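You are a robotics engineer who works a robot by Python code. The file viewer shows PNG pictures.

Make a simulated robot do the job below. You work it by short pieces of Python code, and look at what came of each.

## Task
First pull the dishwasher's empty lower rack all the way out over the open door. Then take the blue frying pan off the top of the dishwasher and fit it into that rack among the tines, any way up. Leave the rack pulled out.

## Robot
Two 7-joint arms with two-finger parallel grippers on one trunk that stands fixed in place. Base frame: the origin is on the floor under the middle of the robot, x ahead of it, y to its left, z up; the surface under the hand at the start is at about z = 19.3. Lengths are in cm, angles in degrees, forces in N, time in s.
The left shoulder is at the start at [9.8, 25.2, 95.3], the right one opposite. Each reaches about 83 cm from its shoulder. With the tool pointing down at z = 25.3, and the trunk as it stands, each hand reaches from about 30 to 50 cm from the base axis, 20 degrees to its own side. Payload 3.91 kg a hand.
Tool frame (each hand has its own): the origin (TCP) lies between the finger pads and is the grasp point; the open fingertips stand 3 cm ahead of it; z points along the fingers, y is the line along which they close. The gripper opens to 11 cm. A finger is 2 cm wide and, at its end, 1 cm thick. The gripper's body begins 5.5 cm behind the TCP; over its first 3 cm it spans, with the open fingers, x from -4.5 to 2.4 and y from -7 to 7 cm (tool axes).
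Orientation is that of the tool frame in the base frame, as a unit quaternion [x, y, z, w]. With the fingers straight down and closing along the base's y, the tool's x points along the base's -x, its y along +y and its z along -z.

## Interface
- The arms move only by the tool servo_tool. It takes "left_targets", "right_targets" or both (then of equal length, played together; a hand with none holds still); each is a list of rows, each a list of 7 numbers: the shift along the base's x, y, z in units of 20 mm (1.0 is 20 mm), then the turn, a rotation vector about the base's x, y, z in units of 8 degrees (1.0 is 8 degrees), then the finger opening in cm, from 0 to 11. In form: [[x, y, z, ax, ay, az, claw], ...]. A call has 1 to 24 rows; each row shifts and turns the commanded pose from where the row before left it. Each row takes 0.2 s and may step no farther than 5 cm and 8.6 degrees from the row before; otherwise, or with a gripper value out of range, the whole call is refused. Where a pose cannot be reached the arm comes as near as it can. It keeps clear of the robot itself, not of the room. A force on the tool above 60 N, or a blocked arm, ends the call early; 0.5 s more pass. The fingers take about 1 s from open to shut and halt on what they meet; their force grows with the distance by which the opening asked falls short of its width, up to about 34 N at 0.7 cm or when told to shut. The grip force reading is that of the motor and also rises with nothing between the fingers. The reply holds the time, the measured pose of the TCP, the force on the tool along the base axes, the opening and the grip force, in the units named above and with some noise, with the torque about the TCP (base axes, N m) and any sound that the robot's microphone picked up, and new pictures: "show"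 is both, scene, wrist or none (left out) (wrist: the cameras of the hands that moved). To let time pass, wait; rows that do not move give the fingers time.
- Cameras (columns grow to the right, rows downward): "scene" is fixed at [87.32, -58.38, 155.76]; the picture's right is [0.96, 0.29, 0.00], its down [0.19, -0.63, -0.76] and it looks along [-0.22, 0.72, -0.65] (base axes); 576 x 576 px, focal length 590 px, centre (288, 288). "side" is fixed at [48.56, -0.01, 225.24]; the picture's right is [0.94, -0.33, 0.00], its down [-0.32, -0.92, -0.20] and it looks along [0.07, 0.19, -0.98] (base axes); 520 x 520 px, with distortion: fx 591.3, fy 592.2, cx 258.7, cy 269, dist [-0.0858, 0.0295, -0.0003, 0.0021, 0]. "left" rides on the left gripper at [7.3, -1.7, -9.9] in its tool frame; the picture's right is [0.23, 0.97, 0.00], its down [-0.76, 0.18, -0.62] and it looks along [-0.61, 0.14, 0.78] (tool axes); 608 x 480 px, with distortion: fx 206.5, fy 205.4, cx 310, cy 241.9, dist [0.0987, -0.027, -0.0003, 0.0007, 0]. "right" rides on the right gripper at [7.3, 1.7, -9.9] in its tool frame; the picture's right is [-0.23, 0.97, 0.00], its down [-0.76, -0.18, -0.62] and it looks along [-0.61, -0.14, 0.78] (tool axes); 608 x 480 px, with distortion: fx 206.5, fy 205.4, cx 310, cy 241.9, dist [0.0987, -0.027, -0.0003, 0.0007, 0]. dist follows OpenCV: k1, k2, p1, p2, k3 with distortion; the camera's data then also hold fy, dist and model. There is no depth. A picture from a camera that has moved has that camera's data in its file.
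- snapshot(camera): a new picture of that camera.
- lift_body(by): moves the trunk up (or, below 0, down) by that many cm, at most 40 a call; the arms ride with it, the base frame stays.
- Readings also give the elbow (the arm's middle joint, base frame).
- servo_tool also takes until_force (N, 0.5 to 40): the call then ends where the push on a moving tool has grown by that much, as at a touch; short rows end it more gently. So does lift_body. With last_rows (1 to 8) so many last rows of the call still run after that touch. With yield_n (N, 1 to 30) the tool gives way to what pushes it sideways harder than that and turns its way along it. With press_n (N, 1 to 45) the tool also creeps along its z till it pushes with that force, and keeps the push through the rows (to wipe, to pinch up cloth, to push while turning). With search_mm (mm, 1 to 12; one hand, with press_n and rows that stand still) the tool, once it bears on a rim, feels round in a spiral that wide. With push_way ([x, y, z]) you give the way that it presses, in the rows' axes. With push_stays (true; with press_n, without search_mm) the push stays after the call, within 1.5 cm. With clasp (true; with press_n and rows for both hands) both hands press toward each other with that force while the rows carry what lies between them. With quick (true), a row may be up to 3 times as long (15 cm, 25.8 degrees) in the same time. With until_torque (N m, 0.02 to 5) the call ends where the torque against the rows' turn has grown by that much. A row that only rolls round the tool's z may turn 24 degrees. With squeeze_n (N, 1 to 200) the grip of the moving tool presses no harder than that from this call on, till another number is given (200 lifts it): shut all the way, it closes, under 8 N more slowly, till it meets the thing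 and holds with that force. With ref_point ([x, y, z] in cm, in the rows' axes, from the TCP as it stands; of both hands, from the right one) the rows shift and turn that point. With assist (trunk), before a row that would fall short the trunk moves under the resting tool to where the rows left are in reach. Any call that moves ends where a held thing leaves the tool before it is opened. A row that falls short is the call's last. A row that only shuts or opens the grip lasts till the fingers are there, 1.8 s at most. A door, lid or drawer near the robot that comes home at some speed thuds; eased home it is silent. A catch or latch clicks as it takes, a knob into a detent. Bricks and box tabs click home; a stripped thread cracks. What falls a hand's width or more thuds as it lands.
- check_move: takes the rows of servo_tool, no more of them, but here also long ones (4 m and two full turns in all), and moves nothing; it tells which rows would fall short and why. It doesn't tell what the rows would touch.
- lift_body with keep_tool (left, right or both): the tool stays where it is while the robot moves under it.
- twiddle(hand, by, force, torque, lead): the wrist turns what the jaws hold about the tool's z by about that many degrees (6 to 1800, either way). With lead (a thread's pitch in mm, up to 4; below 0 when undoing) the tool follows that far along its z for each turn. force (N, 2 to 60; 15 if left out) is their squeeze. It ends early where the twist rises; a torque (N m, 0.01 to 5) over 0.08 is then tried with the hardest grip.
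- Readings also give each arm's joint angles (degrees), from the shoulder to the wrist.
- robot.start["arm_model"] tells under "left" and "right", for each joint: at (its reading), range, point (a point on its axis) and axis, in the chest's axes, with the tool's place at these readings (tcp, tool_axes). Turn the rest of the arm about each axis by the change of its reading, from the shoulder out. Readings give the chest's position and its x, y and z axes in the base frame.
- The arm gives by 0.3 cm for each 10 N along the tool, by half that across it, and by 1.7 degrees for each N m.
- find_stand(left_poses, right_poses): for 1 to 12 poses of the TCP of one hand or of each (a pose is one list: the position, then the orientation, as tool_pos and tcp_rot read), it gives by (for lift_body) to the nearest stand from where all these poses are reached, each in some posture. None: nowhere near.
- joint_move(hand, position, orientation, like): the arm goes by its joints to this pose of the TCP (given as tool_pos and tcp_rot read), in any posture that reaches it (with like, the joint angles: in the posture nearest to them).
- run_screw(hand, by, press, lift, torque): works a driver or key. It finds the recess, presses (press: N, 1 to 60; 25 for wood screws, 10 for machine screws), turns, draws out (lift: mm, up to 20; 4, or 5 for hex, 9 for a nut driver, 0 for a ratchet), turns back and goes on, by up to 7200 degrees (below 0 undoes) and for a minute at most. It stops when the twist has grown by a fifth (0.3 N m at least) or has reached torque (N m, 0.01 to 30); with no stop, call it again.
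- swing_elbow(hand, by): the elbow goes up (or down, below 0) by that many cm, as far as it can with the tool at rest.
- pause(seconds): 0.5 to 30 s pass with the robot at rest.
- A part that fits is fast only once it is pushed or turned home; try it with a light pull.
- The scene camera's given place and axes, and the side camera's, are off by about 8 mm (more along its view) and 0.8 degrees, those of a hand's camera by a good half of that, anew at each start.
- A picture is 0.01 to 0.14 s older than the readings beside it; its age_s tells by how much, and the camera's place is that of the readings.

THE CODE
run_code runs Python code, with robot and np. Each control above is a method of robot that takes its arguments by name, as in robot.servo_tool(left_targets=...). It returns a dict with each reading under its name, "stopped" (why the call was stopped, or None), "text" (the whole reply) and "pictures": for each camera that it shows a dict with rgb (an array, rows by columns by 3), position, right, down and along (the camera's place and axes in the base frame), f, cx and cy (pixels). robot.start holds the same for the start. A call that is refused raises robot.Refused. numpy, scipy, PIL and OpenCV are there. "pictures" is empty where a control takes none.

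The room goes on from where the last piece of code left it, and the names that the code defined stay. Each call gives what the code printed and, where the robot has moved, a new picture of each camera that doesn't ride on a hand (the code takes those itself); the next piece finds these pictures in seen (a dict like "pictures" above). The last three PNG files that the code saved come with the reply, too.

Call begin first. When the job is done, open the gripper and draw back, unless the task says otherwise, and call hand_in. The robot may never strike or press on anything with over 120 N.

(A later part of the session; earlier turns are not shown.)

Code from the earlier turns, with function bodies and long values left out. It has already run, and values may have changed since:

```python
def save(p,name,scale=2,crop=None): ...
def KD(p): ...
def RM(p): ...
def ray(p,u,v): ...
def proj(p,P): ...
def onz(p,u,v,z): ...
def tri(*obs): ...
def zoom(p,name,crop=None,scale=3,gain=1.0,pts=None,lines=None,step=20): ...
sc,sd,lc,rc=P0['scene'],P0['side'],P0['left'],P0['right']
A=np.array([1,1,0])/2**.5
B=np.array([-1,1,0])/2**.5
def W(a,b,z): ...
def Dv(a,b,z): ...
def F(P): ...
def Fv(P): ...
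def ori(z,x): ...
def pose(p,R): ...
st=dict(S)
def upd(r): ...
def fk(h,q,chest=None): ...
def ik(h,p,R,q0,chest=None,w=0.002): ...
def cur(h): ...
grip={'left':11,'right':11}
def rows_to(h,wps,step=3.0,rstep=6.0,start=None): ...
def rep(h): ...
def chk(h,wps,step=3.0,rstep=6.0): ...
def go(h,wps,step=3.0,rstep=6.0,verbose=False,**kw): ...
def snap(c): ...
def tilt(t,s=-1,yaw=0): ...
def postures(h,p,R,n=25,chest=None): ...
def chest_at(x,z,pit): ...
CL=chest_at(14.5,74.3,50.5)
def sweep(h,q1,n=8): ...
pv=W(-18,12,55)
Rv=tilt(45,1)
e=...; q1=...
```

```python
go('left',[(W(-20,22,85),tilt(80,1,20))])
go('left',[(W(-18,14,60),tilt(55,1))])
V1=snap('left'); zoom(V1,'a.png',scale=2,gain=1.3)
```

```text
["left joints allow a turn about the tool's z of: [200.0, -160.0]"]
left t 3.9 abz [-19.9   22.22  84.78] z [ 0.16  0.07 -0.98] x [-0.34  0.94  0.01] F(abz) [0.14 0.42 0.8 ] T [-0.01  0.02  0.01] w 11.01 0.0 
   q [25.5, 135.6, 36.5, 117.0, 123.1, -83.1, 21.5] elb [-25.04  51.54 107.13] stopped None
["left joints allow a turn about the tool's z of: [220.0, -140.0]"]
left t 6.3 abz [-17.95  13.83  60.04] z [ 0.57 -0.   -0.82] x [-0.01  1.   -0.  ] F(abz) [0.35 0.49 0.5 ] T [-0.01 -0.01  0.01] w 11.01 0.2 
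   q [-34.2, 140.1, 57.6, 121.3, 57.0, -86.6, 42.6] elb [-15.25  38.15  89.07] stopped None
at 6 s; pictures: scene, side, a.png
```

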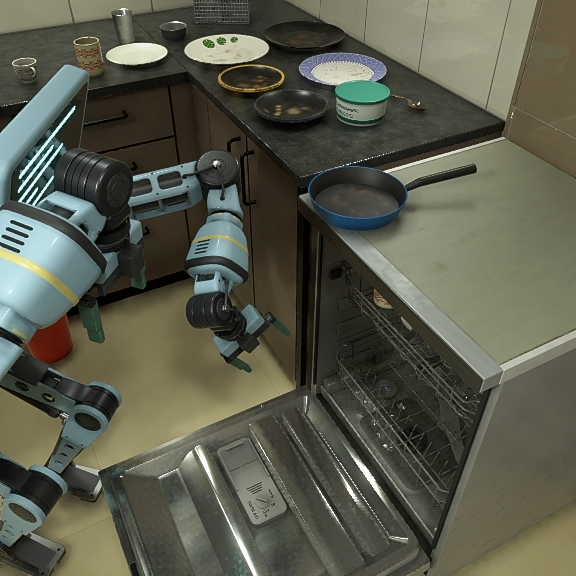

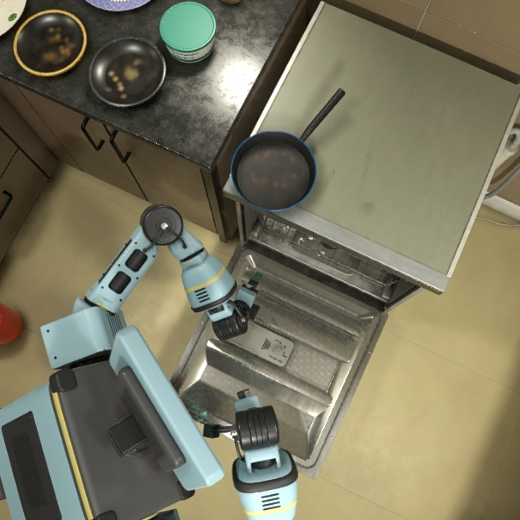

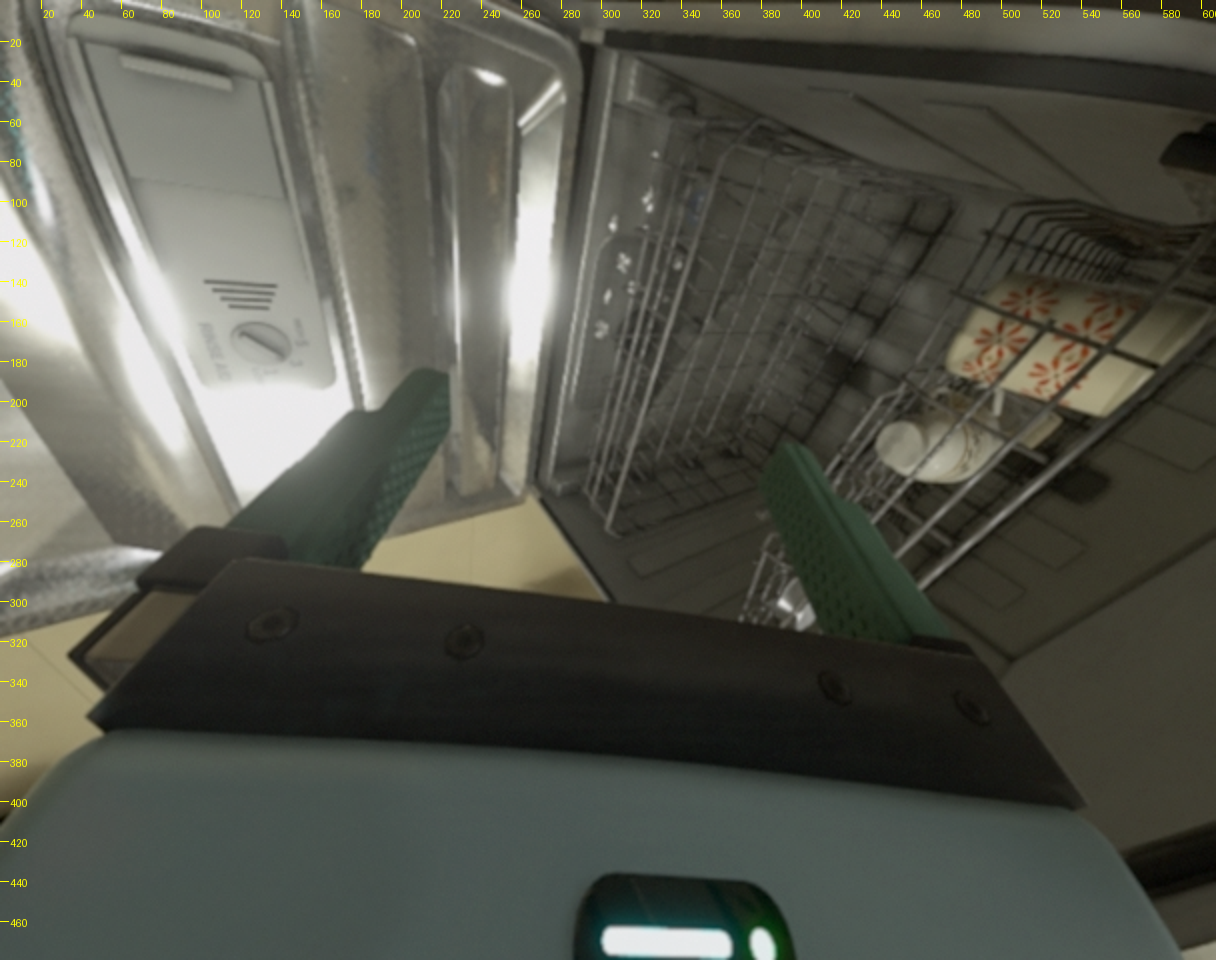

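```python
r=upd(robot.lift_body(by=-11,keep_tool='left')); print(r['text']); rep('left'); rep('right')
V1=snap('left'); zoom(V1,'a.png',(270,30,500,300),4.5,gain=1.5,step=10)
```

```text
clock: 8.5
left_tool_pos: [54.98, 25.69, 60.02]
left_tcp_rot: [0.363, 0.882, 0.277, 0.116]
left_contact_force: [-0.5, 0.1, 0.4]
left_ft_torque: [-0.03, -0.01, 0.02]
left_width: 11.01
left_finger_force: 0.2
left_joint angles: [-19.2, 135.1, 65.6, 129.7, 69.9, -95.1, 38.2]
left_elbow: [39.38, 46.61, 83.52]
right_tool_pos: [47.19, -6.02, 88.24]
right_tcp_rot: [0.001, 0.999, 0.003, -0.041]
right_contact_force: [0.0, 0.2, 0.1]
right_ft_torque: [-0.03, -0.01, -0.01]
right_width: 10.98
right_finger_force: 0.0
right_joint angles: [169.5, 18.1, -73.0, 88.2, -52.2, 115.0, -95.5]
right_elbow: [42.44, -32.79, 92.6]
trunk travel left (down, up): [-0.9, 50.5]
chest position: [13.97, -0.07, 76.31]
chest axes: [[0.6733, 0.0, -0.7394], [0.0, 1.0, 0.0], [0.7394, 0.0, 0.6733]]
the right hand was carried 2.0 cm aside
left t 8.5 abz [-17.91  13.8   60.02] z [ 0.57 -0.   -0.82] x [-0.  1. -0.] F(abz) [-0.28  0.42  0.4 ] T [-0.03  0.01  0.02] w 11.01 0.2 
   q [-19.2, 135.1, 65.6, 129.7, 69.9, -95.1, 38.2] elb [-14.15  39.62  83.52] stopped None
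right t 8.5 abz [-45.84  -3.12  88.24] z [-0.05  0.06 -1.  ] x [-0.7   0.71  0.08] F(abz) [0.14 0.14 0.1 ] T [-0.03  0.01 -0.01] w 10.98 0.0 
   q [169.5, 18.1, -73.0, 88.2, -52.2, 115.0, -95.5] elb [-68.13 -18.69  92.6 ] stopped None
at 9 s; pictures: scene, side, a.png
```

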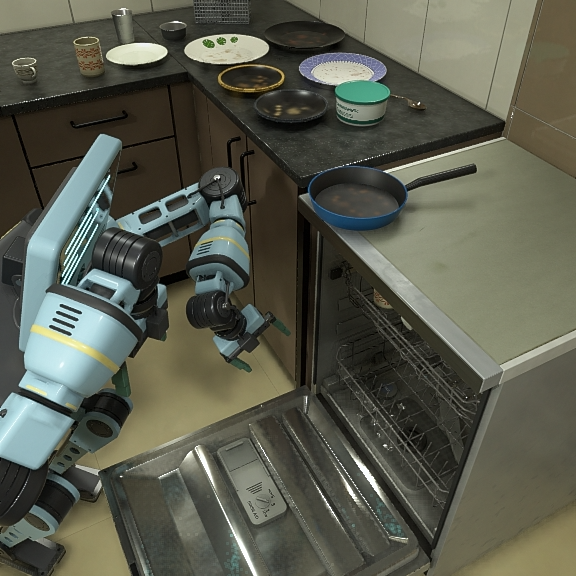

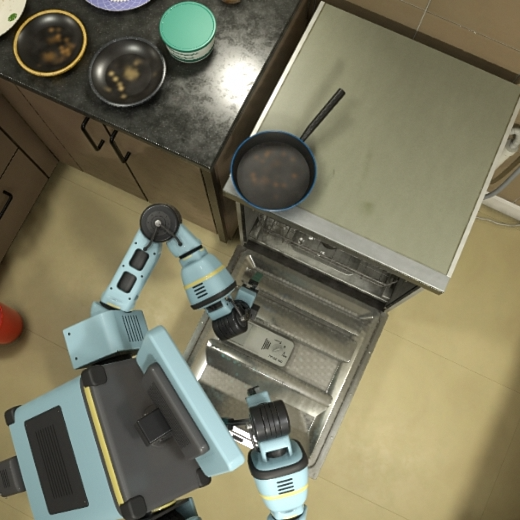

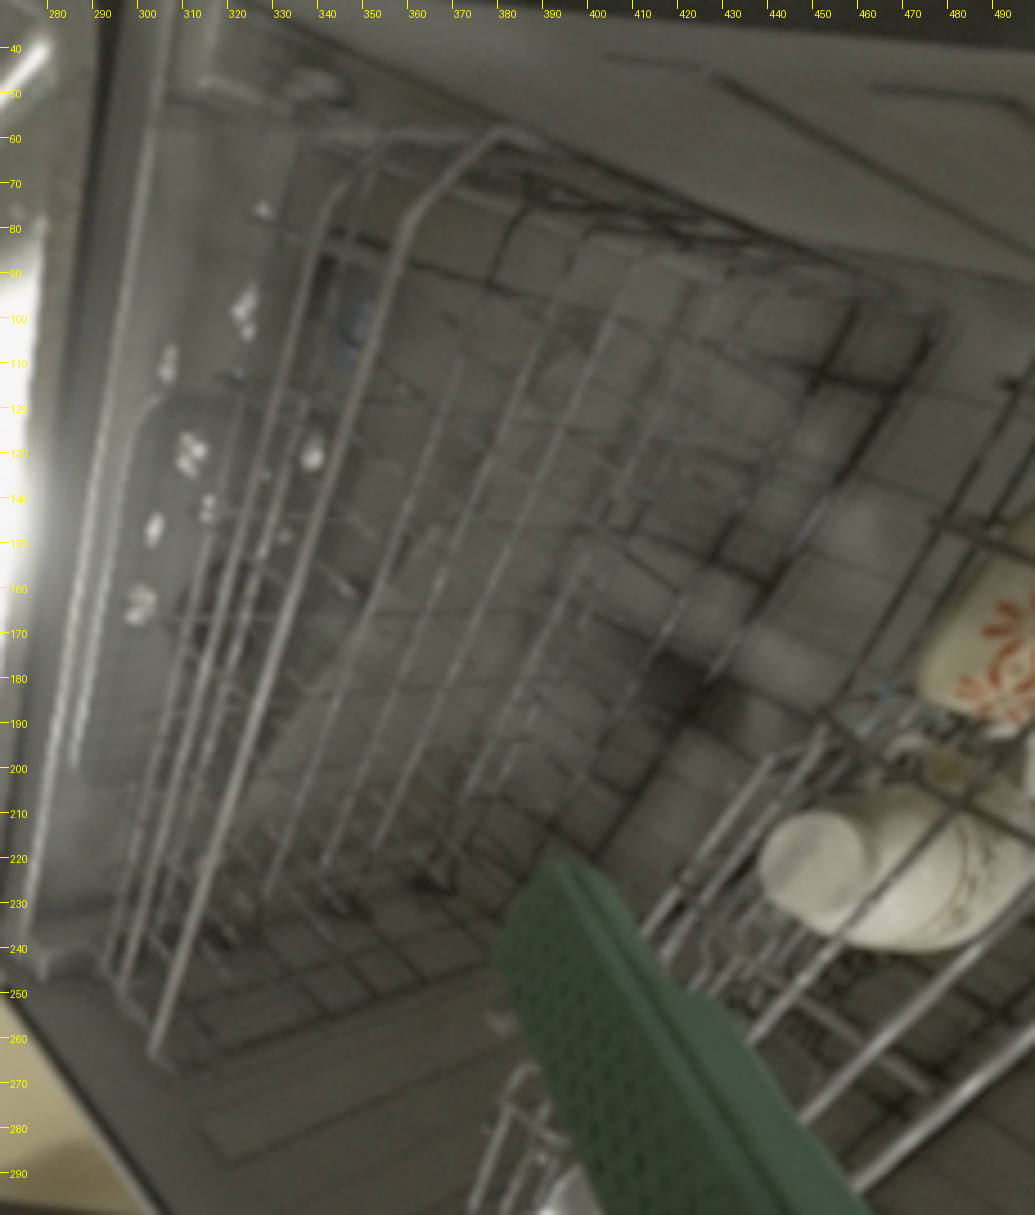

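```python
wp=[(W(-10,12,38),tilt(40,1))]
chk('left',wp); go('left',wp)
V2=snap('left'); zoom(V2,'a.png',(200,0,560,330),3.2,gain=1.5,step=10)
```

```text
every row is in reach
["left joints allow a turn about the tool's z of: [220.0, -140.0]"]
left t 10.6 abz [-9.77 12.09 38.08] z [ 0.77  0.   -0.64] x [0. 1. 0.] F(abz) [ 0.   -0.14  0.2 ] T [ 0.01  0.   -0.01] w 11.01 0.2 
   q [-47.9, 145.5, 51.3, 104.3, 31.7, -85.5, 48.7] elb [-14.06  33.23  70.06] stopped None
at 11 s; pictures: scene, side, a.png
```

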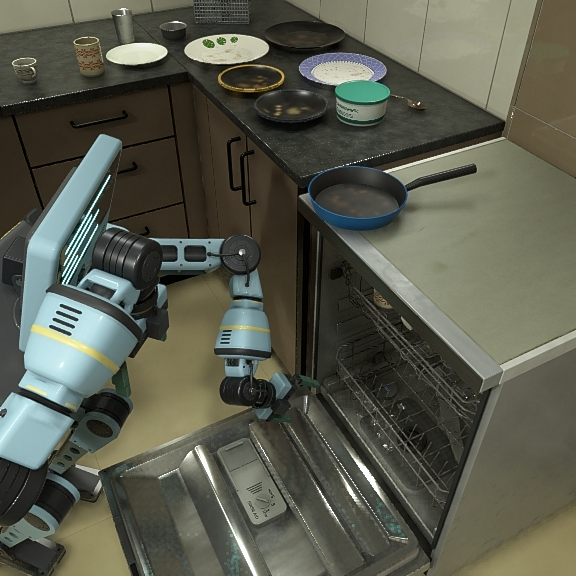

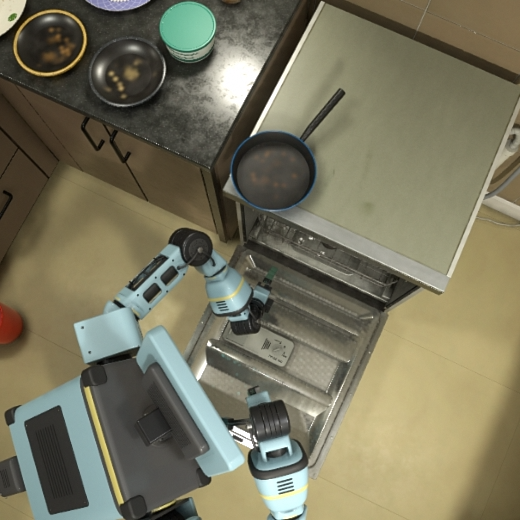

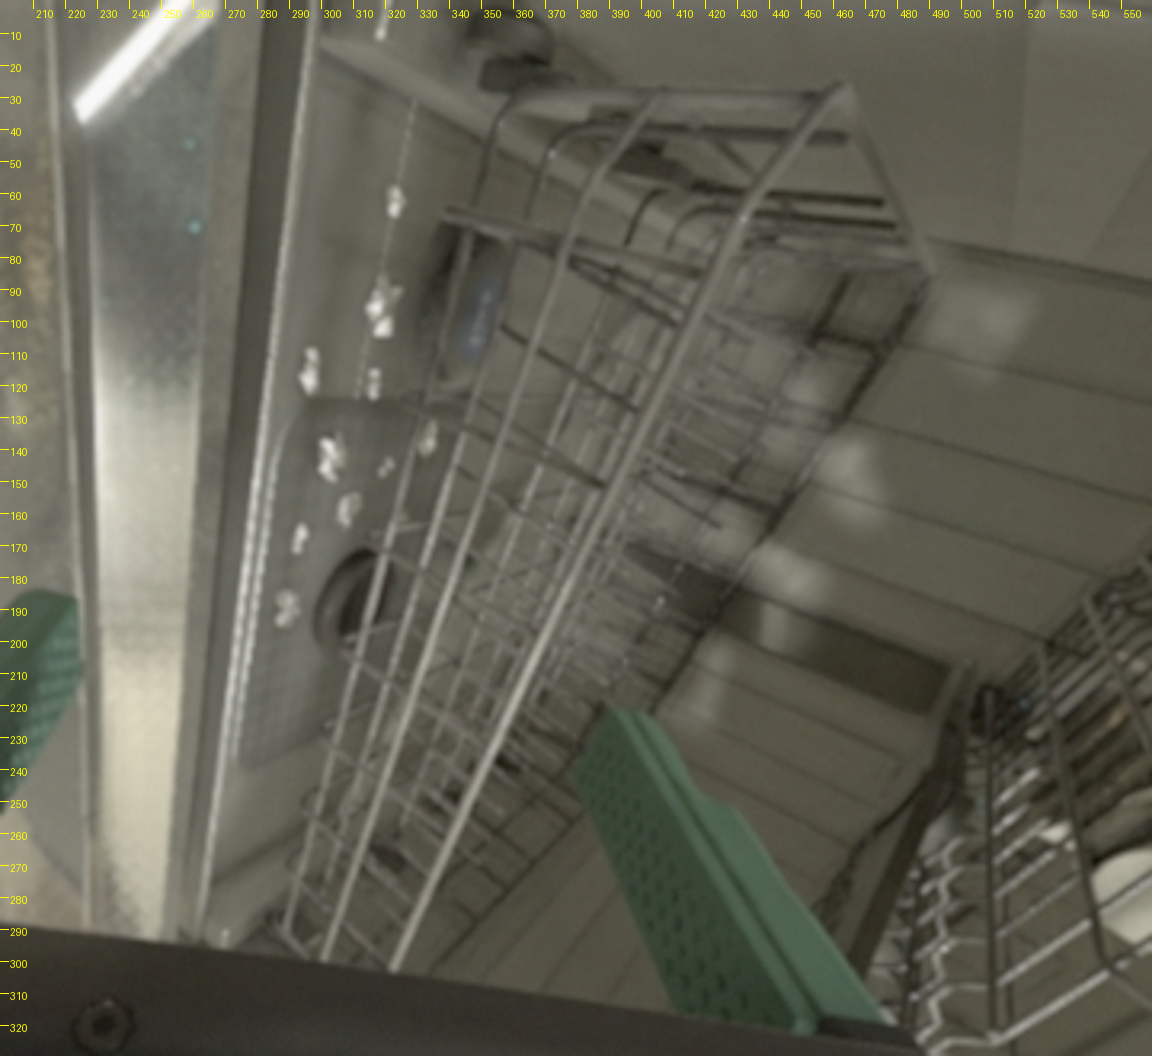

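```python
def line_b(obs):
    M=[];y=[]
    for p,u,v in obs:
        o,d=ray(p,u,v); o=F(o); d=Fv(d); n=np.array([-d[2],d[0]]); n/=np.linalg.norm(n)
        M.append(n); y.append(n@o[[0,2]])
    M=np.array(M);y=np.array(y); x=np.linalg.lstsq(M,y,rcond=None)[0]; return x,M@x-y
def ona(p,u,v,a):
    o,d=ray(p,u,v); o=F(o); d=Fv(d); return o+d*(a-o[0])/d[0]
def onb(p,u,v,b):
    o,d=ray(p,u,v); o=F(o); d=Fv(d); return o+d*(b-o[1])/d[1]
top=[(V1,355,95),(V1,328,183),(V1,304,260),(V2,420.5,88),(V2,389,152),(V2,348,243),(V2,323,300)]
print(line_b(top)); print(line_b(top+[(sc,339,362),(sc,438,489)]))
mid=[(V1,339,85),(V1,316,175),(V1,297,247),(V2,376,80),(V2,353,135),(V2,323,215),(V2,301,298)]
print(line_b(mid))
a0=line_b(top)[0][0]
for u,v in [(421,85),(432,66),(389,152),(363,207),(348,243),(338,67),(325,123),(316,166),(306,202)]: print((u,v),ona(V2,u,v,a0))
print(F(tri((V1,381,58),(V2,463,27))[0]),F(tri((V1,479,99),(V2,491,85))[0]))
```

```text
(array([ 7.89, 34.68]), array([-0.04, -0.04,  0.08, -0.08,  0.08,  0.02, -0.02]))
(array([ 8.47, 34.42]), array([ 0.19,  0.19,  0.3 , -0.16,  0.01, -0.05, -0.09, -0.36, -0.07]))
(array([ 8.63, 29.14]), array([-0.02, -0.06,  0.01, -0.42,  0.08,  0.65, -0.26]))
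(421, 85) [ 7.89 20.56 34.69]
(432, 66) [ 7.89 21.94 34.87]
(389, 152) [ 7.89 14.47 34.6 ]
(363, 207) [ 7.89  7.08 34.49]
(348, 243) [ 7.89  0.51 34.66]
(338, 67) [ 7.89 20.33 24.84]
(325, 123) [ 7.89 14.79 24.89]
(316, 166) [ 7.89  9.19 25.12]
(306, 202) [ 7.89  2.91 24.88]
[10.84 25.05 35.03] [54.73 25.08 34.68]
at 11 s; pictures: none, as the robot has not moved
```

```python
Rg=tilt(52,1); zg=Rg.as_matrix()[:,2]
wire=W(7.9,11.8,34.7)
chk('left',[(wire-7*zg,Rg,4.5),(wire-0.5*zg,Rg,4.5)])
go('left',[(wire-7*zg,Rg,4.5)],step=2)
V3=snap('left'); zoom(V3,'a.png',(200,0,560,330),3.2,gain=1.5,step=10,lines=[[W(7.9,20,34.7),W(7.9,-20,34.7)]],pts=[W(7.9,b,34.7) for b in (20.5,14.7,11.8,9,3)])
```

```text
every row is in reach
["left joints allow a turn about the tool's z of: [200.0, -160.0]"]
left t 12.3 abz [ 3.32 11.71 40.16] z [ 0.61 -0.   -0.79] x [-0.  1. -0.] F(abz) [-0.64  0.21 -0.2 ] T [-0.01 -0.02 -0.01] w 4.52 0.0 
   q [-42.2, 139.3, 53.6, 83.0, 50.1, -59.7, 21.3] elb [-13.11  36.51  73.1 ] stopped None
at 12 s; pictures: scene, side, a.png
```

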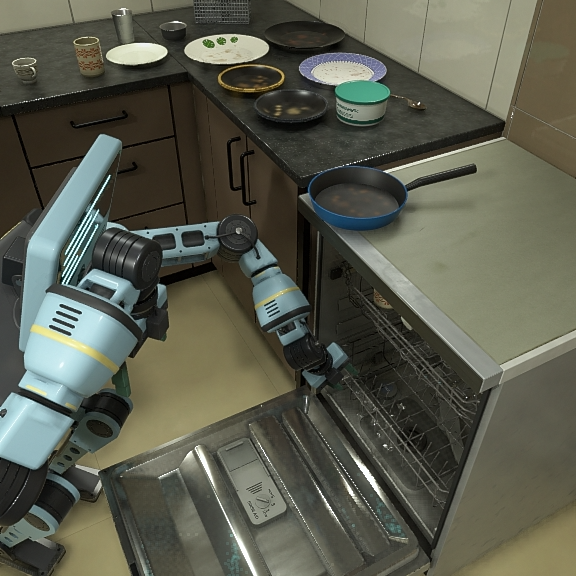

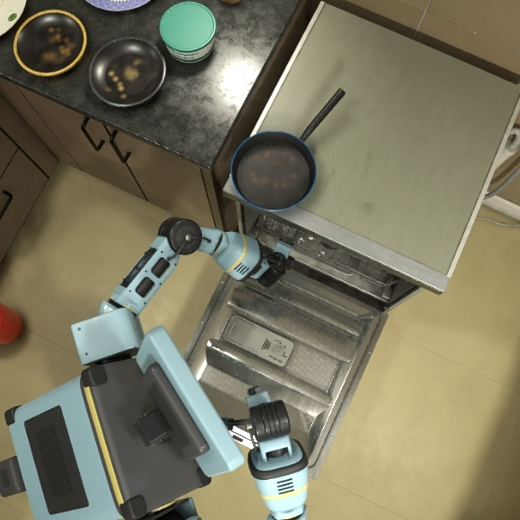

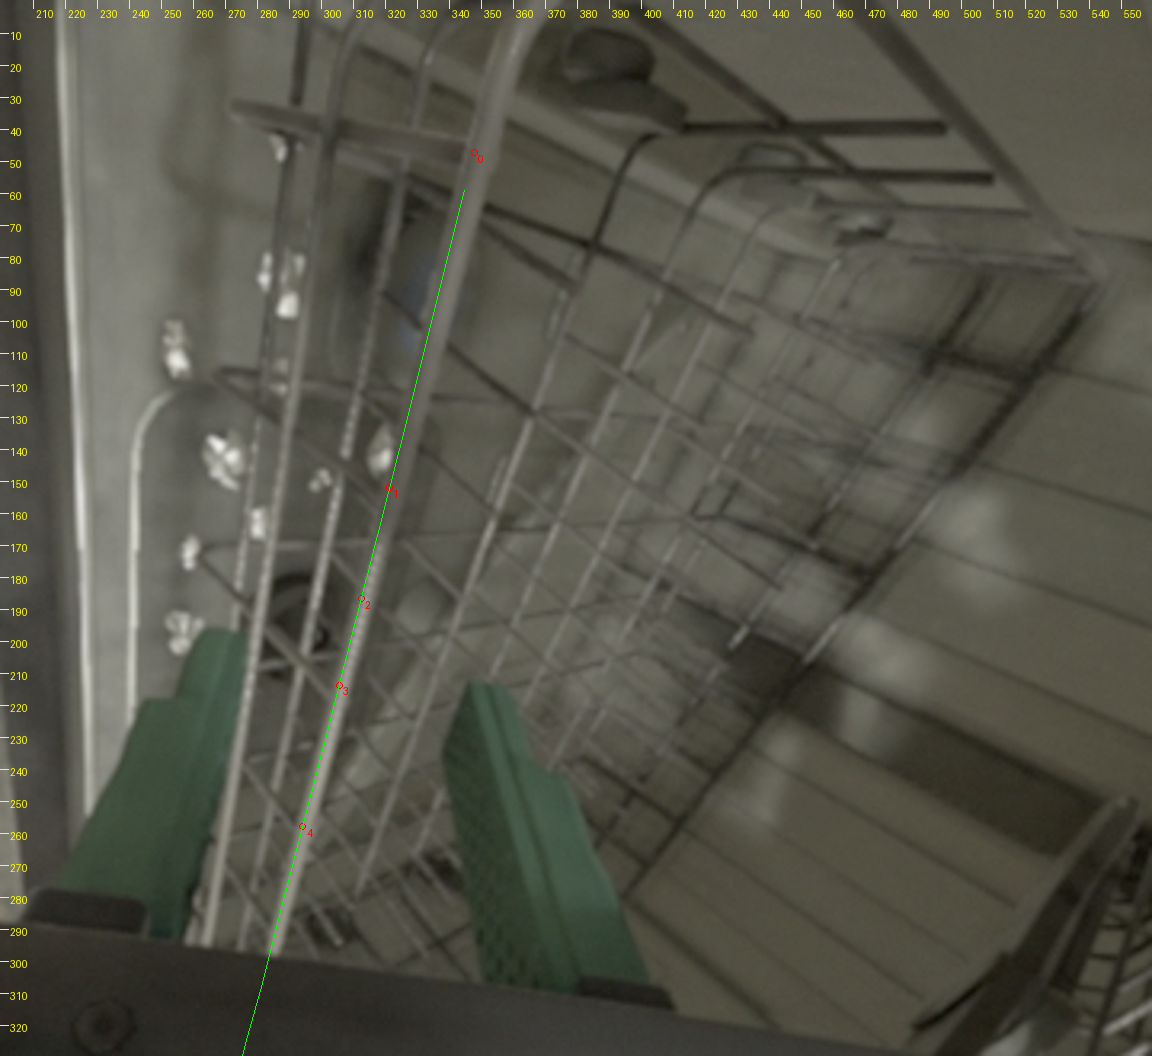

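```python
go('left',[(wire-0.5*zg,Rg,4.5)],step=1,until_force=4)
V4=snap('left'); zoom(V4,'a.png',(200,100,460,330),4,gain=1.5,step=10,lines=[[W(7.9,20,34.7),W(7.9,-20,34.7)]])
```

```text
["left joints allow a turn about the tool's z of: [190.0, -170.0]"]
left t 15.5 abz [ 7.86 11.94 35.1 ] z [ 0.61 -0.   -0.79] x [ 0.    1.   -0.01] F(abz) [-0.14  0.28 -1.1 ] T [-0.01  0.01  0.02] w 4.52 0.1 
   q [-49.9, 144.4, 53.3, 65.4, 52.6, -49.4, 16.1] elb [-14.06  33.74  69.2 ] stopped None
at 15 s; pictures: scene, side, a.png
```

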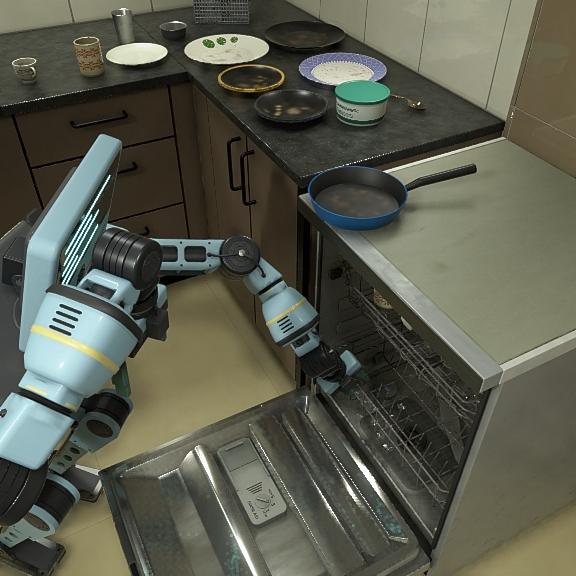

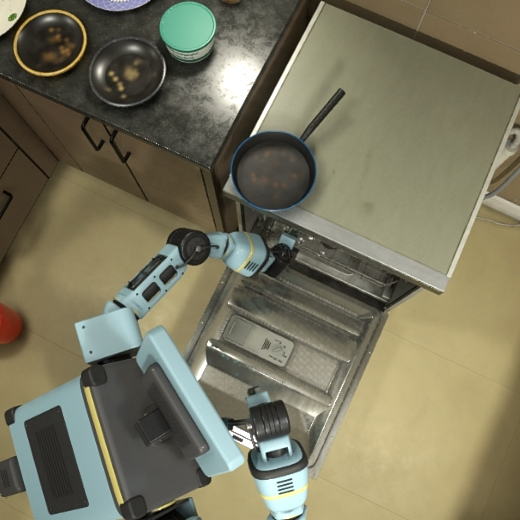

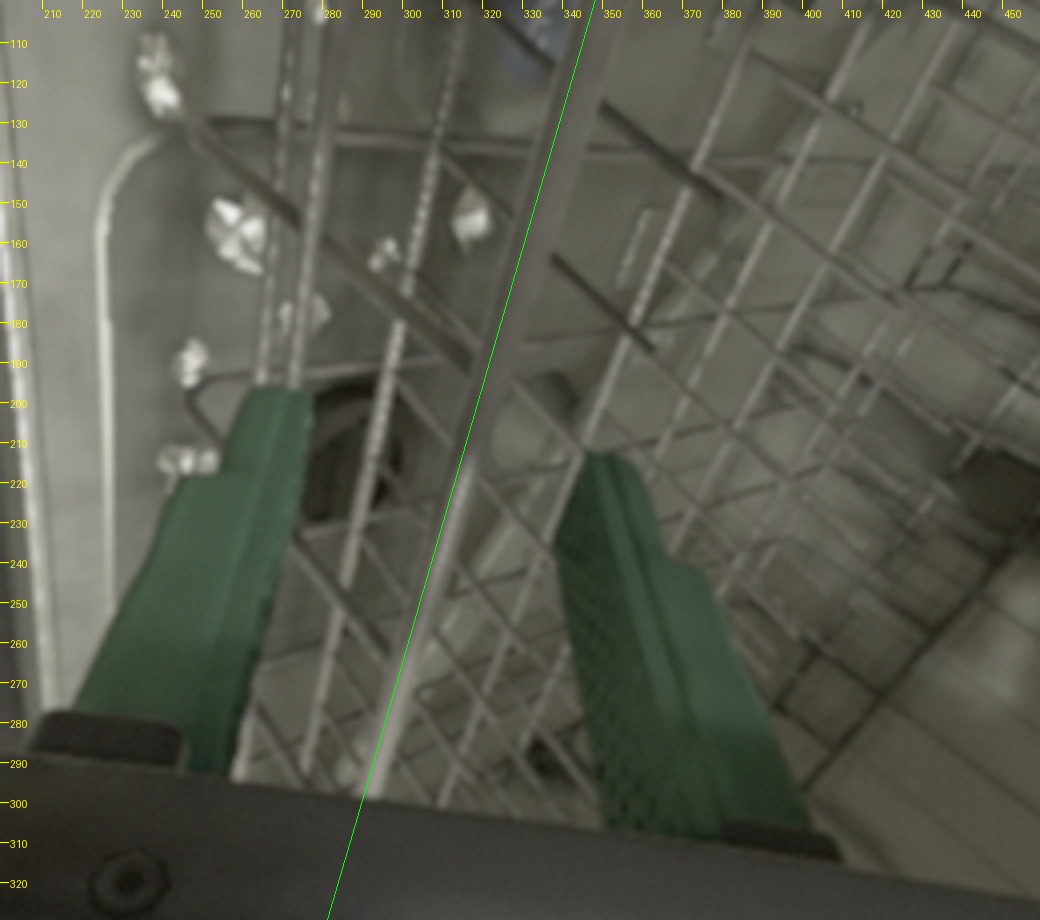

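```python
r=upd(robot.servo_tool(left_targets=[[0,0,0,0,0,0,0]],squeeze_n=200)); grip['left']=0; rep('left')
p,R_=cur('left')
chk('left',[(p-30*A,None)],step=2)
chk('left',[(p-54*A,None)],step=2.5)
V5=snap('left'); zoom(V5,'a.png',(200,100,460,330),4,gain=1.5,step=10)
```

```text
left t 16.2 abz [ 7.84 11.89 35.26] z [ 0.62  0.   -0.79] x [-0.  1. -0.] F(abz) [1.77 1.06 3.  ] T [ 0.04 -0.   -0.02] w 0.48 34.3 
   q [-49.8, 144.3, 53.3, 65.6, 52.5, -49.4, 16.1] elb [-14.03  33.77  69.34] stopped None
every row is in reach
left hand would fall short: row 13, 14, 15, 16, 17, 18, 19, 20, 21, 22 (row 13: joint 1, 2 at its end (1 is at the shoulder); short by 1.4 cm and 0.0 degrees; another posture of the arm reaches the last pose; with assist the robot looks for a place from which the rows are in reach)
at 16 s; pictures: scene, side, a.png
```

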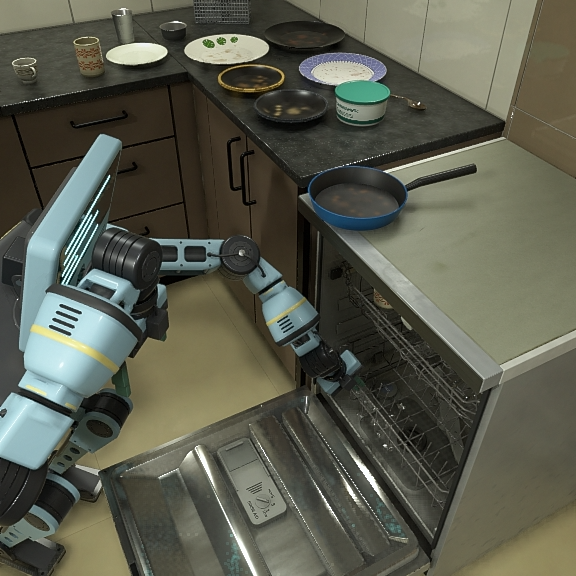

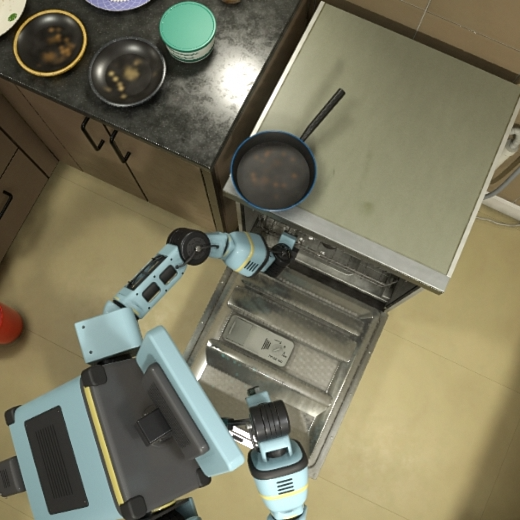

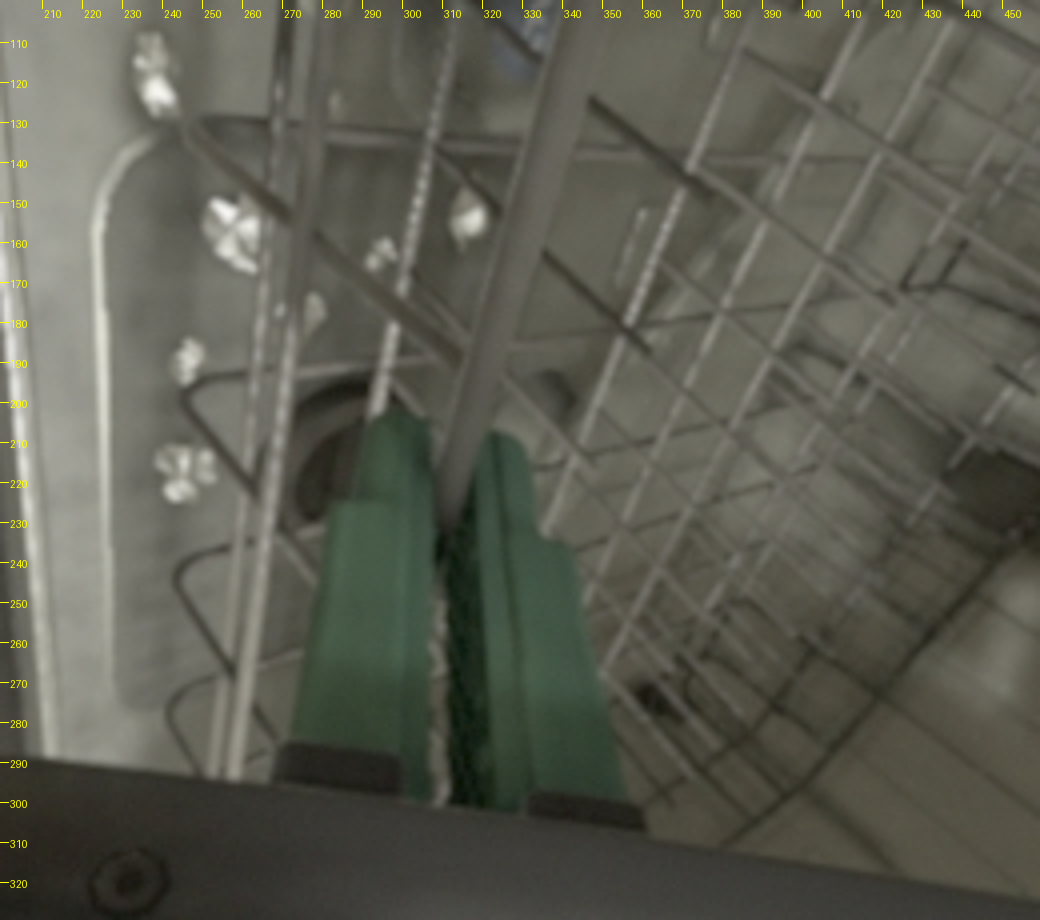

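```python
p,R_=cur('left')
go('left',[(p-8*A,None)],step=1,until_force=25)
r=upd(robot.pause(seconds=0.5)); rep('left')
V5=snap('left'); zoom(V5,'a.png',(100,0,608,330),2.2,gain=1.5,step=20)
```

```text
["left joints allow a turn about the tool's z of: [200.0, -150.0]"]
left t 19.8 abz [-0.13 11.84 35.2 ] z [ 0.62 -0.   -0.79] x [ 0.  1. -0.] F(abz) [2.69 4.38 1.1 ] T [-0.08 -0.09 -0.09] w 0.48 33.4 
   q [-48.3, 141.6, 53.4, 84.3, 43.7, -60.8, 29.8] elb [-13.53  35.48  69.91] stopped None
left t 20.3 abz [-0.13 11.84 35.2 ] z [ 0.62 -0.   -0.79] x [ 0.  1. -0.] F(abz) [1.27 3.68 0.9 ] T [-0.06 -0.08 -0.11] w 0.48 34.0 
   q [-48.3, 141.6, 53.4, 84.3, 43.7, -60.8, 29.8] elb [-13.53  35.48  69.91] stopped None
at 20 s; pictures: scene, side, a.png
```

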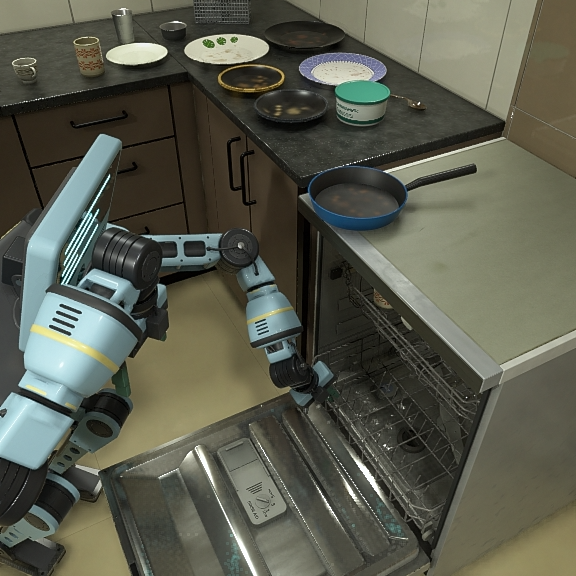

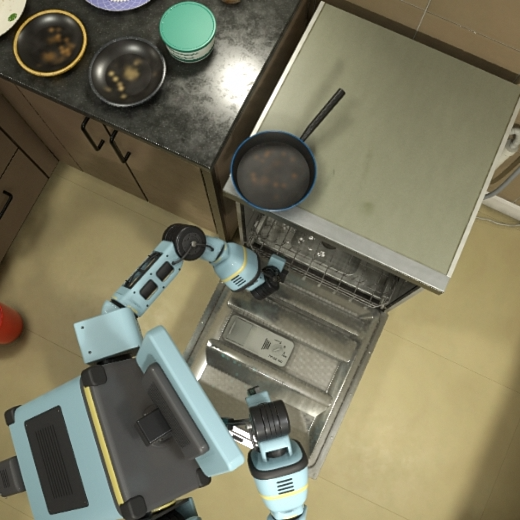

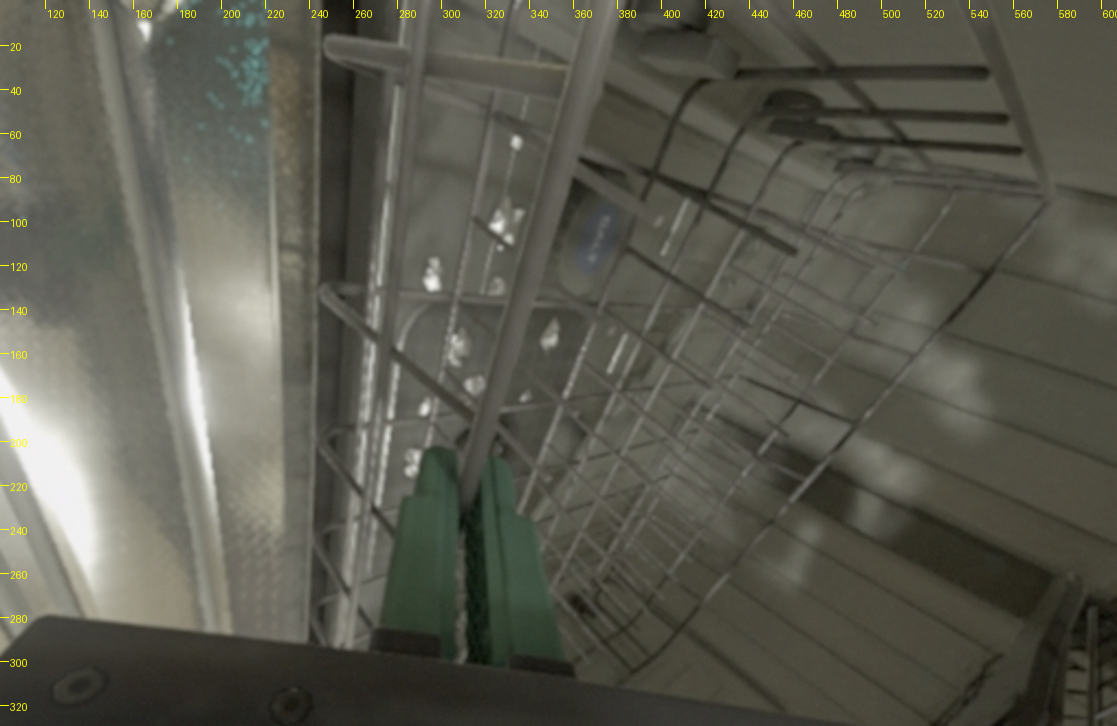

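```python
p,R_=cur('left')
go('left',[(p-19*A+0.2*B,None)],step=1,until_force=25,yield_n=6)
r=upd(robot.pause(seconds=0.5)); rep('left')
```

```text
["left joints allow a turn about the tool's z of: [220.0, -130.0]"]
left t 28.4 abz [-19.13  11.88  35.23] z [ 0.62 -0.   -0.79] x [ 0.  1. -0.] F(abz) [ 1.98 -1.56 -0.5 ] T [ 0.09 -0.11  0.01] w 0.48 33.9 
   q [-53.9, 148.0, 57.2, 110.9, 37.2, -87.6, 52.4] elb [-15.07  32.27  67.31] stopped None
left t 28.9 abz [-19.16  11.88  35.24] z [ 0.62 -0.   -0.79] x [ 0.  1. -0.] F(abz) [ 2.33 -3.89  0.4 ] T [ 0.07 -0.11  0.04] w 0.48 34.1 
   q [-56.1, 146.8, 60.1, 111.0, 35.9, -89.1, 50.4] elb [-14.88  32.87  66.1 ] stopped None
at 29 s; pictures: scene, side
```

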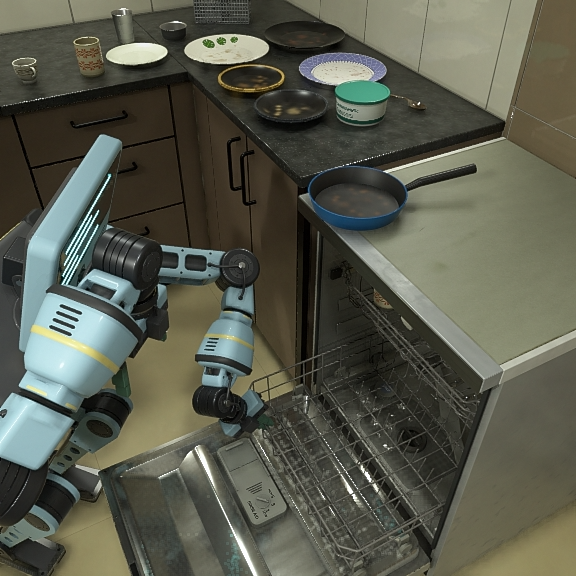

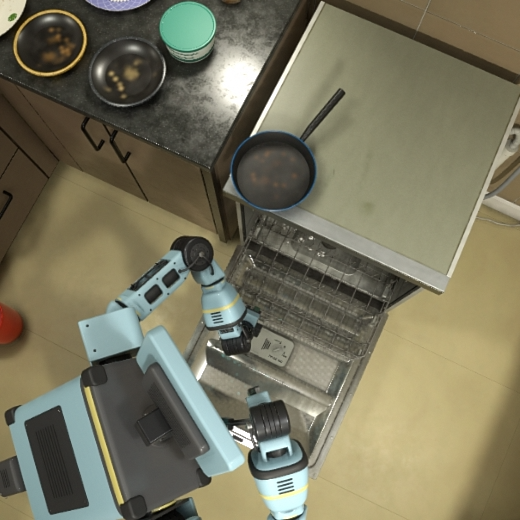

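```python
print(st['chest position'],st['chest axes'])
CH={0:chest_at(8.24,96.59,38.27),-10:chest_at(11.32,86.04,44.08),-15:chest_at(12.7,81,46),-20:chest_at(13.97,76.31,47.68)}
for hgt in (-20,-15,-10):
  for t in (52,70,85,95):
    q=np.array(st['left_joint angles']); out=[]
    for a in (-19,-27,-35,-42,-48):
        q,e=ik('left',W(a,11.9,35.2),tilt(t,1),q,CH[hgt],w=0.0005); out.append(round(e,1))
    print(hgt,t,out,np.round(q),F(fk('left',q,CH[hgt])[2][3]))
```

```text
[14.04, 0.1, 76.19] [[0.6733, 0.0001, -0.7394], [0.0, 1.0, 0.0002], [0.7394, -0.0001, 0.6733]]
-20 52 [np.float64(0.0), np.float64(2.2), np.float64(7.1), np.float64(11.9), np.float64(16.3)] [ -66.  147.   65.  138.   32. -100.   65.] [-16.43  34.03  61.85]
-20 70 [np.float64(0.0), np.float64(0.0), np.float64(3.1), np.float64(7.7), np.float64(11.9)] [-66. 147.  68. 136.  42. -88.  64.] [-16.4   33.92  61.99]
-20 85 [np.float64(0.0), np.float64(0.0), np.float64(0.0), np.float64(4.3), np.float64(8.3)] [-66. 147.  70. 133.  50. -77.  61.] [-16.38  33.86  62.07]
-20 95 [np.float64(0.0), np.float64(0.0), np.float64(0.0), np.float64(2.2), np.float64(6.1)] [-66. 147.  71. 130.  56. -70.  58.] [-16.37  33.83  62.11]
-15 52 [np.float64(0.6), np.float64(4.2), np.float64(8.7), np.float64(13.2), np.float64(17.3)] [-66. 147.  60. 133.  30. -92.  65.] [-17.06  34.82  67.17]
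-15 70 [np.float64(0.0), np.float64(0.6), np.float64(4.7), np.float64(8.9), np.float64(12.9)] [-66. 147.  62. 131.  39. -80.  64.] [-17.05  34.72  67.27]
-15 85 [np.float64(0.0), np.float64(0.0), np.float64(1.7), np.float64(5.6), np.float64(9.5)] [-66. 147.  64. 127.  47. -69.  60.] [-17.04  34.67  67.33]
-15 95 [np.float64(0.0), np.float64(0.0), np.float64(0.1), np.float64(3.7), np.float64(7.4)] [-66. 147.  64. 124.  54. -61.  56.] [-17.03  34.65  67.35]
-10 52 [np.float64(3.9), np.float64(6.9), np.float64(11.0), np.float64(15.1), np.float64(19.0)] [-66. 147.  55. 128.  29. -84.  66.] [-17.74  35.67  72.98]
-10 70 [np.float64(1.0), np.float64(3.4), np.float64(7.0), np.float64(11.0), np.float64(14.7)] [-66. 147.  57. 125.  37. -71.  64.] [-17.74  35.59  73.05]
-10 85 [np.float64(0.0), np.float64(1.2), np.float64(4.3), np.float64(7.9), np.float64(11.5)] [-66. 147.  58. 122.  46. -60.  60.] [-17.73  35.56  73.08]
-10 95 [np.float64(0.0), np.float64(0.3), np.float64(2.9), np.float64(6.2), np.float64(9.6)] [-66. 147.  58. 119.  53. -52.  55.] [-17.73  35.55  73.09]
at 29 s; pictures: none, as the robot has not moved
```

```python
r=upd(robot.servo_tool(left_targets=[[0,0,0,0,0,0,4.0]])); grip['left']=4.0; rep('left')
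p,R_=cur('left')
go('left',[(p+Dv(-3,0,6),None)],step=1.5,until_force=8)
wp=[(W(-16,20,58),tilt(80,1))]
chk('left',wp); go('left',wp)
V6=snap('left'); zoom(V6,'a.png',(0,0,608,330),2,gain=1.3,step=20)
for s in(-1,1):
  for a in (-19,-48):
    print('s',s,'a',a); postures('right',W(a,-3,35),tilt(62,s),8)
```

```text
left t 30.1 abz [-19.18  11.89  35.23] z [ 0.62 -0.   -0.79] x [ 0.  1. -0.] F(abz) [-0.92 -0.21  0.  ] T [ 0.02  0.01 -0.01] w 3.99 0.1 
   q [-56.1, 146.8, 60.1, 111.0, 35.9, -89.1, 50.4] elb [-14.72  33.06  66.41] stopped None
["left joints allow a turn about the tool's z of: [220.0, -130.0]"]
left t 33.4 abz [-22.23  12.06  41.35] z [ 0.62 -0.   -0.79] x [-0.  1. -0.] F(abz) [-0.99 -0.28  0.1 ] T [0.01 0.03 0.03] w 3.99 0.0 
   q [-50.6, 146.7, 62.9, 121.1, 42.1, -97.4, 52.7] elb [-14.58  32.63  69.13] stopped None
every row is in reach
["left joints allow a turn about the tool's z of: [180.0, -150.0]"]
left t 35.2 abz [-16.14  19.88  57.88] z [ 0.17  0.   -0.99] x [0. 1. 0.] F(abz) [-0.28 -0.42 -0.2 ] T [0.01 0.01 0.  ] w 3.99 0.0 
   q [-29.5, 115.1, 78.5, 125.8, 85.0, -89.6, 15.4] elb [-14.14  50.25  77.99] stopped None
s -1 a -19
[ 121.   -7. -109.   56.   69.  -42.  -58.] elb [-54.95 -11.13  64.25] margin 16.0
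[ 105.   -6.  -80.   56. -134.   56.  110.] elb [-57.56  -9.4   57.48] margin 17.0
[101.  -7. -73.  56.  41. -59. -73.] elb [-58.    -8.41  56.1 ] margin 16.0
[100.  -7. -71.  56.  40. -59. -74.] elb [-58.1   -8.09  55.74] margin 16.0
[ 90. -13. -50.  56.  22. -66. -86.] elb [-58.77  -3.6   52.46] margin 10.0
[  81.  -23.  -27.   56.    3.  -69. -101.] elb [-58.29   2.45  51.28] margin 0.0
s -1 a -48
[ 136.   23. -138.  125.   20.  -49.    3.] elb [-67.44 -24.24  71.55] margin 9.0
[ 67.  34. -60. 125.  23. -76. -66.] elb [-85.61 -13.68  47.91] margin 19.0
[-58. 147.  58. 125.  24. -55. -17.] elb [-73.42 -25.21  65.46] margin 0.0
[-58. 147.  58. 125.  24. -55. -17.] elb [-73.42 -25.21  65.46] margin 0.0
s 1 a -19
[  92.  -11.  -55.   57. -154.   65.  -83.] elb [-58.72  -4.73  53.02] margin 10.0
[ 84. -19. -34.  57.   9. -69.  84.] elb [-58.59   0.53  51.33] margin 4.0
[ 84. -20. -34.  57.   9. -69.  83.] elb [-58.58   0.61  51.32] margin 3.0
[ 81. -23. -27.  57.   3. -69.  79.] elb [-58.31   2.46  51.26] margin 0.0
[ 81. -23. -27.  57.   3. -69.  79.] elb [-58.3    2.46  51.26] margin 0.0
[ 81. -23. -27.  57.   3. -69.  79.] elb [-58.31   2.46  51.26] margin 0.0
s 1 a -48
[  97.   40.  -94.  125. -154.   65.  -41.] elb [-80.44 -22.35  56.8 ] margin 10.0
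[ 68.  35. -62. 125.  23. -76. 115.] elb [-85.48 -14.22  48.29] margin 19.0
[  48.   19.  -37.  125. -164.   84.  -90.] elb [-86.43  -2.31  42.73] margin 0.0
[ 33. -13. -14. 125.   0. -90.  53.] elb [-79.91  15.61  42.94] margin 10.0
[ 30. -23.  -9. 125.  -4. -90.  42.] elb [-76.69  19.68  44.86] margin 0.0
at 35 s; pictures: scene, side, a.png
```

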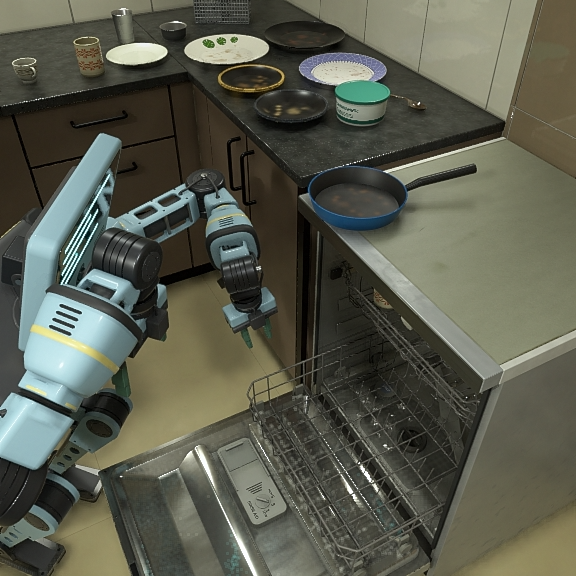

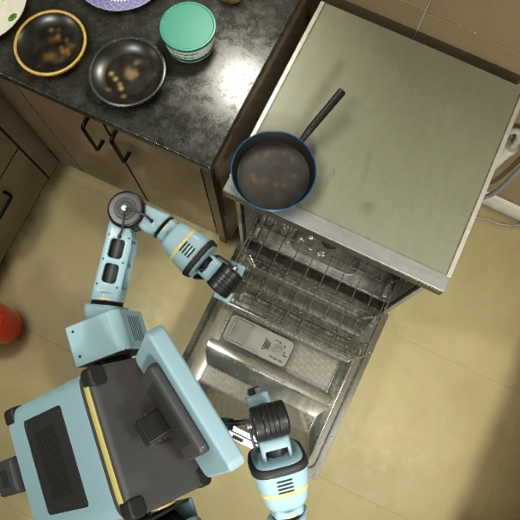

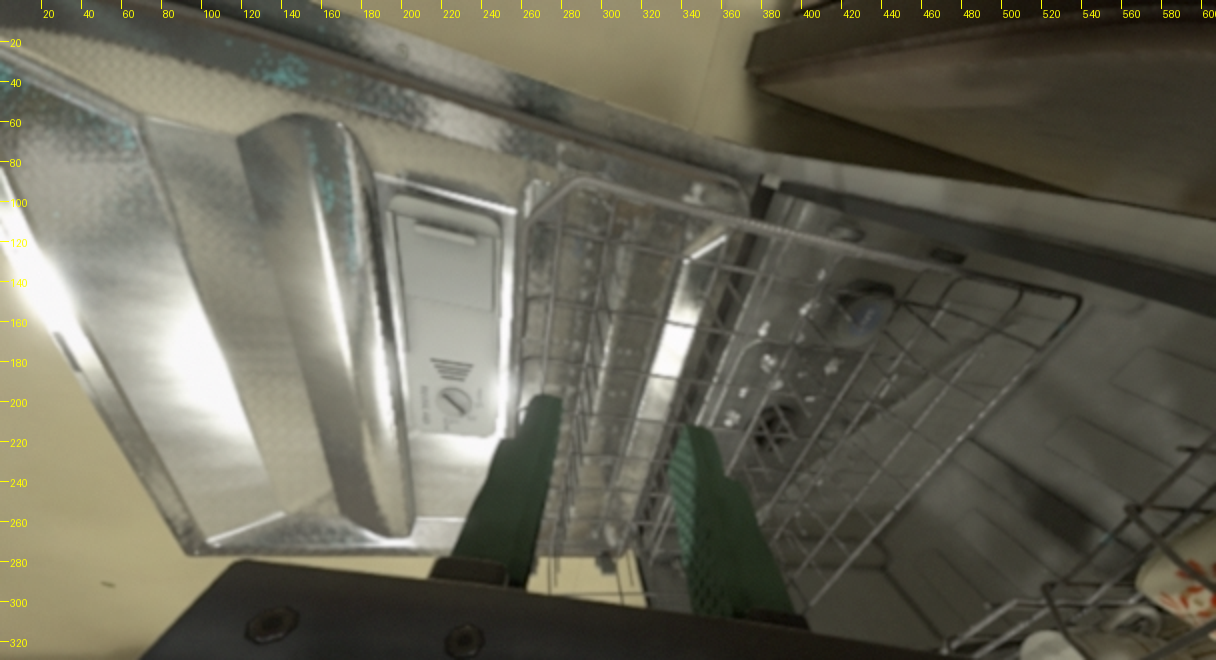

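```python
Rg=tilt(60,1); zg=Rg.as_matrix()[:,2]
wire=W(-19.1,0,34.8)
rep('right')
chk('right',[(W(-36,-4,65),tilt(75,1,10)),(wire-8*zg,Rg),(wire,Rg),(wire-30*A,Rg)])
Rg2=tilt(60,-1)
chk('right',[(W(-36,-4,65),tilt(75,1,90)),(wire-8*zg,Rg2),(wire,Rg2),(wire-30*A,Rg2)])
```

```text
right t 35.2 abz [-45.83  -3.14  88.2 ] z [-0.05  0.06 -1.  ] x [-0.7   0.71  0.08] F(abz) [0.14 0.14 0.3 ] T [ 0.01 -0.03  0.01] w 10.98 0.2 
   q [169.5, 18.2, -73.1, 88.4, -52.3, 114.8, -95.5] elb [-68.21 -18.56  92.98] stopped None
every row is in reach
right hand would fall short: row 2, 3, 4 (row 2: joint 7 at its end (1 is at the shoulder); short by 18.0 cm and 66.0 degrees; another posture of the arm reaches the last pose; with assist the robot looks for a place from which the rows are in reach)
at 35 s; pictures: scene, side
```

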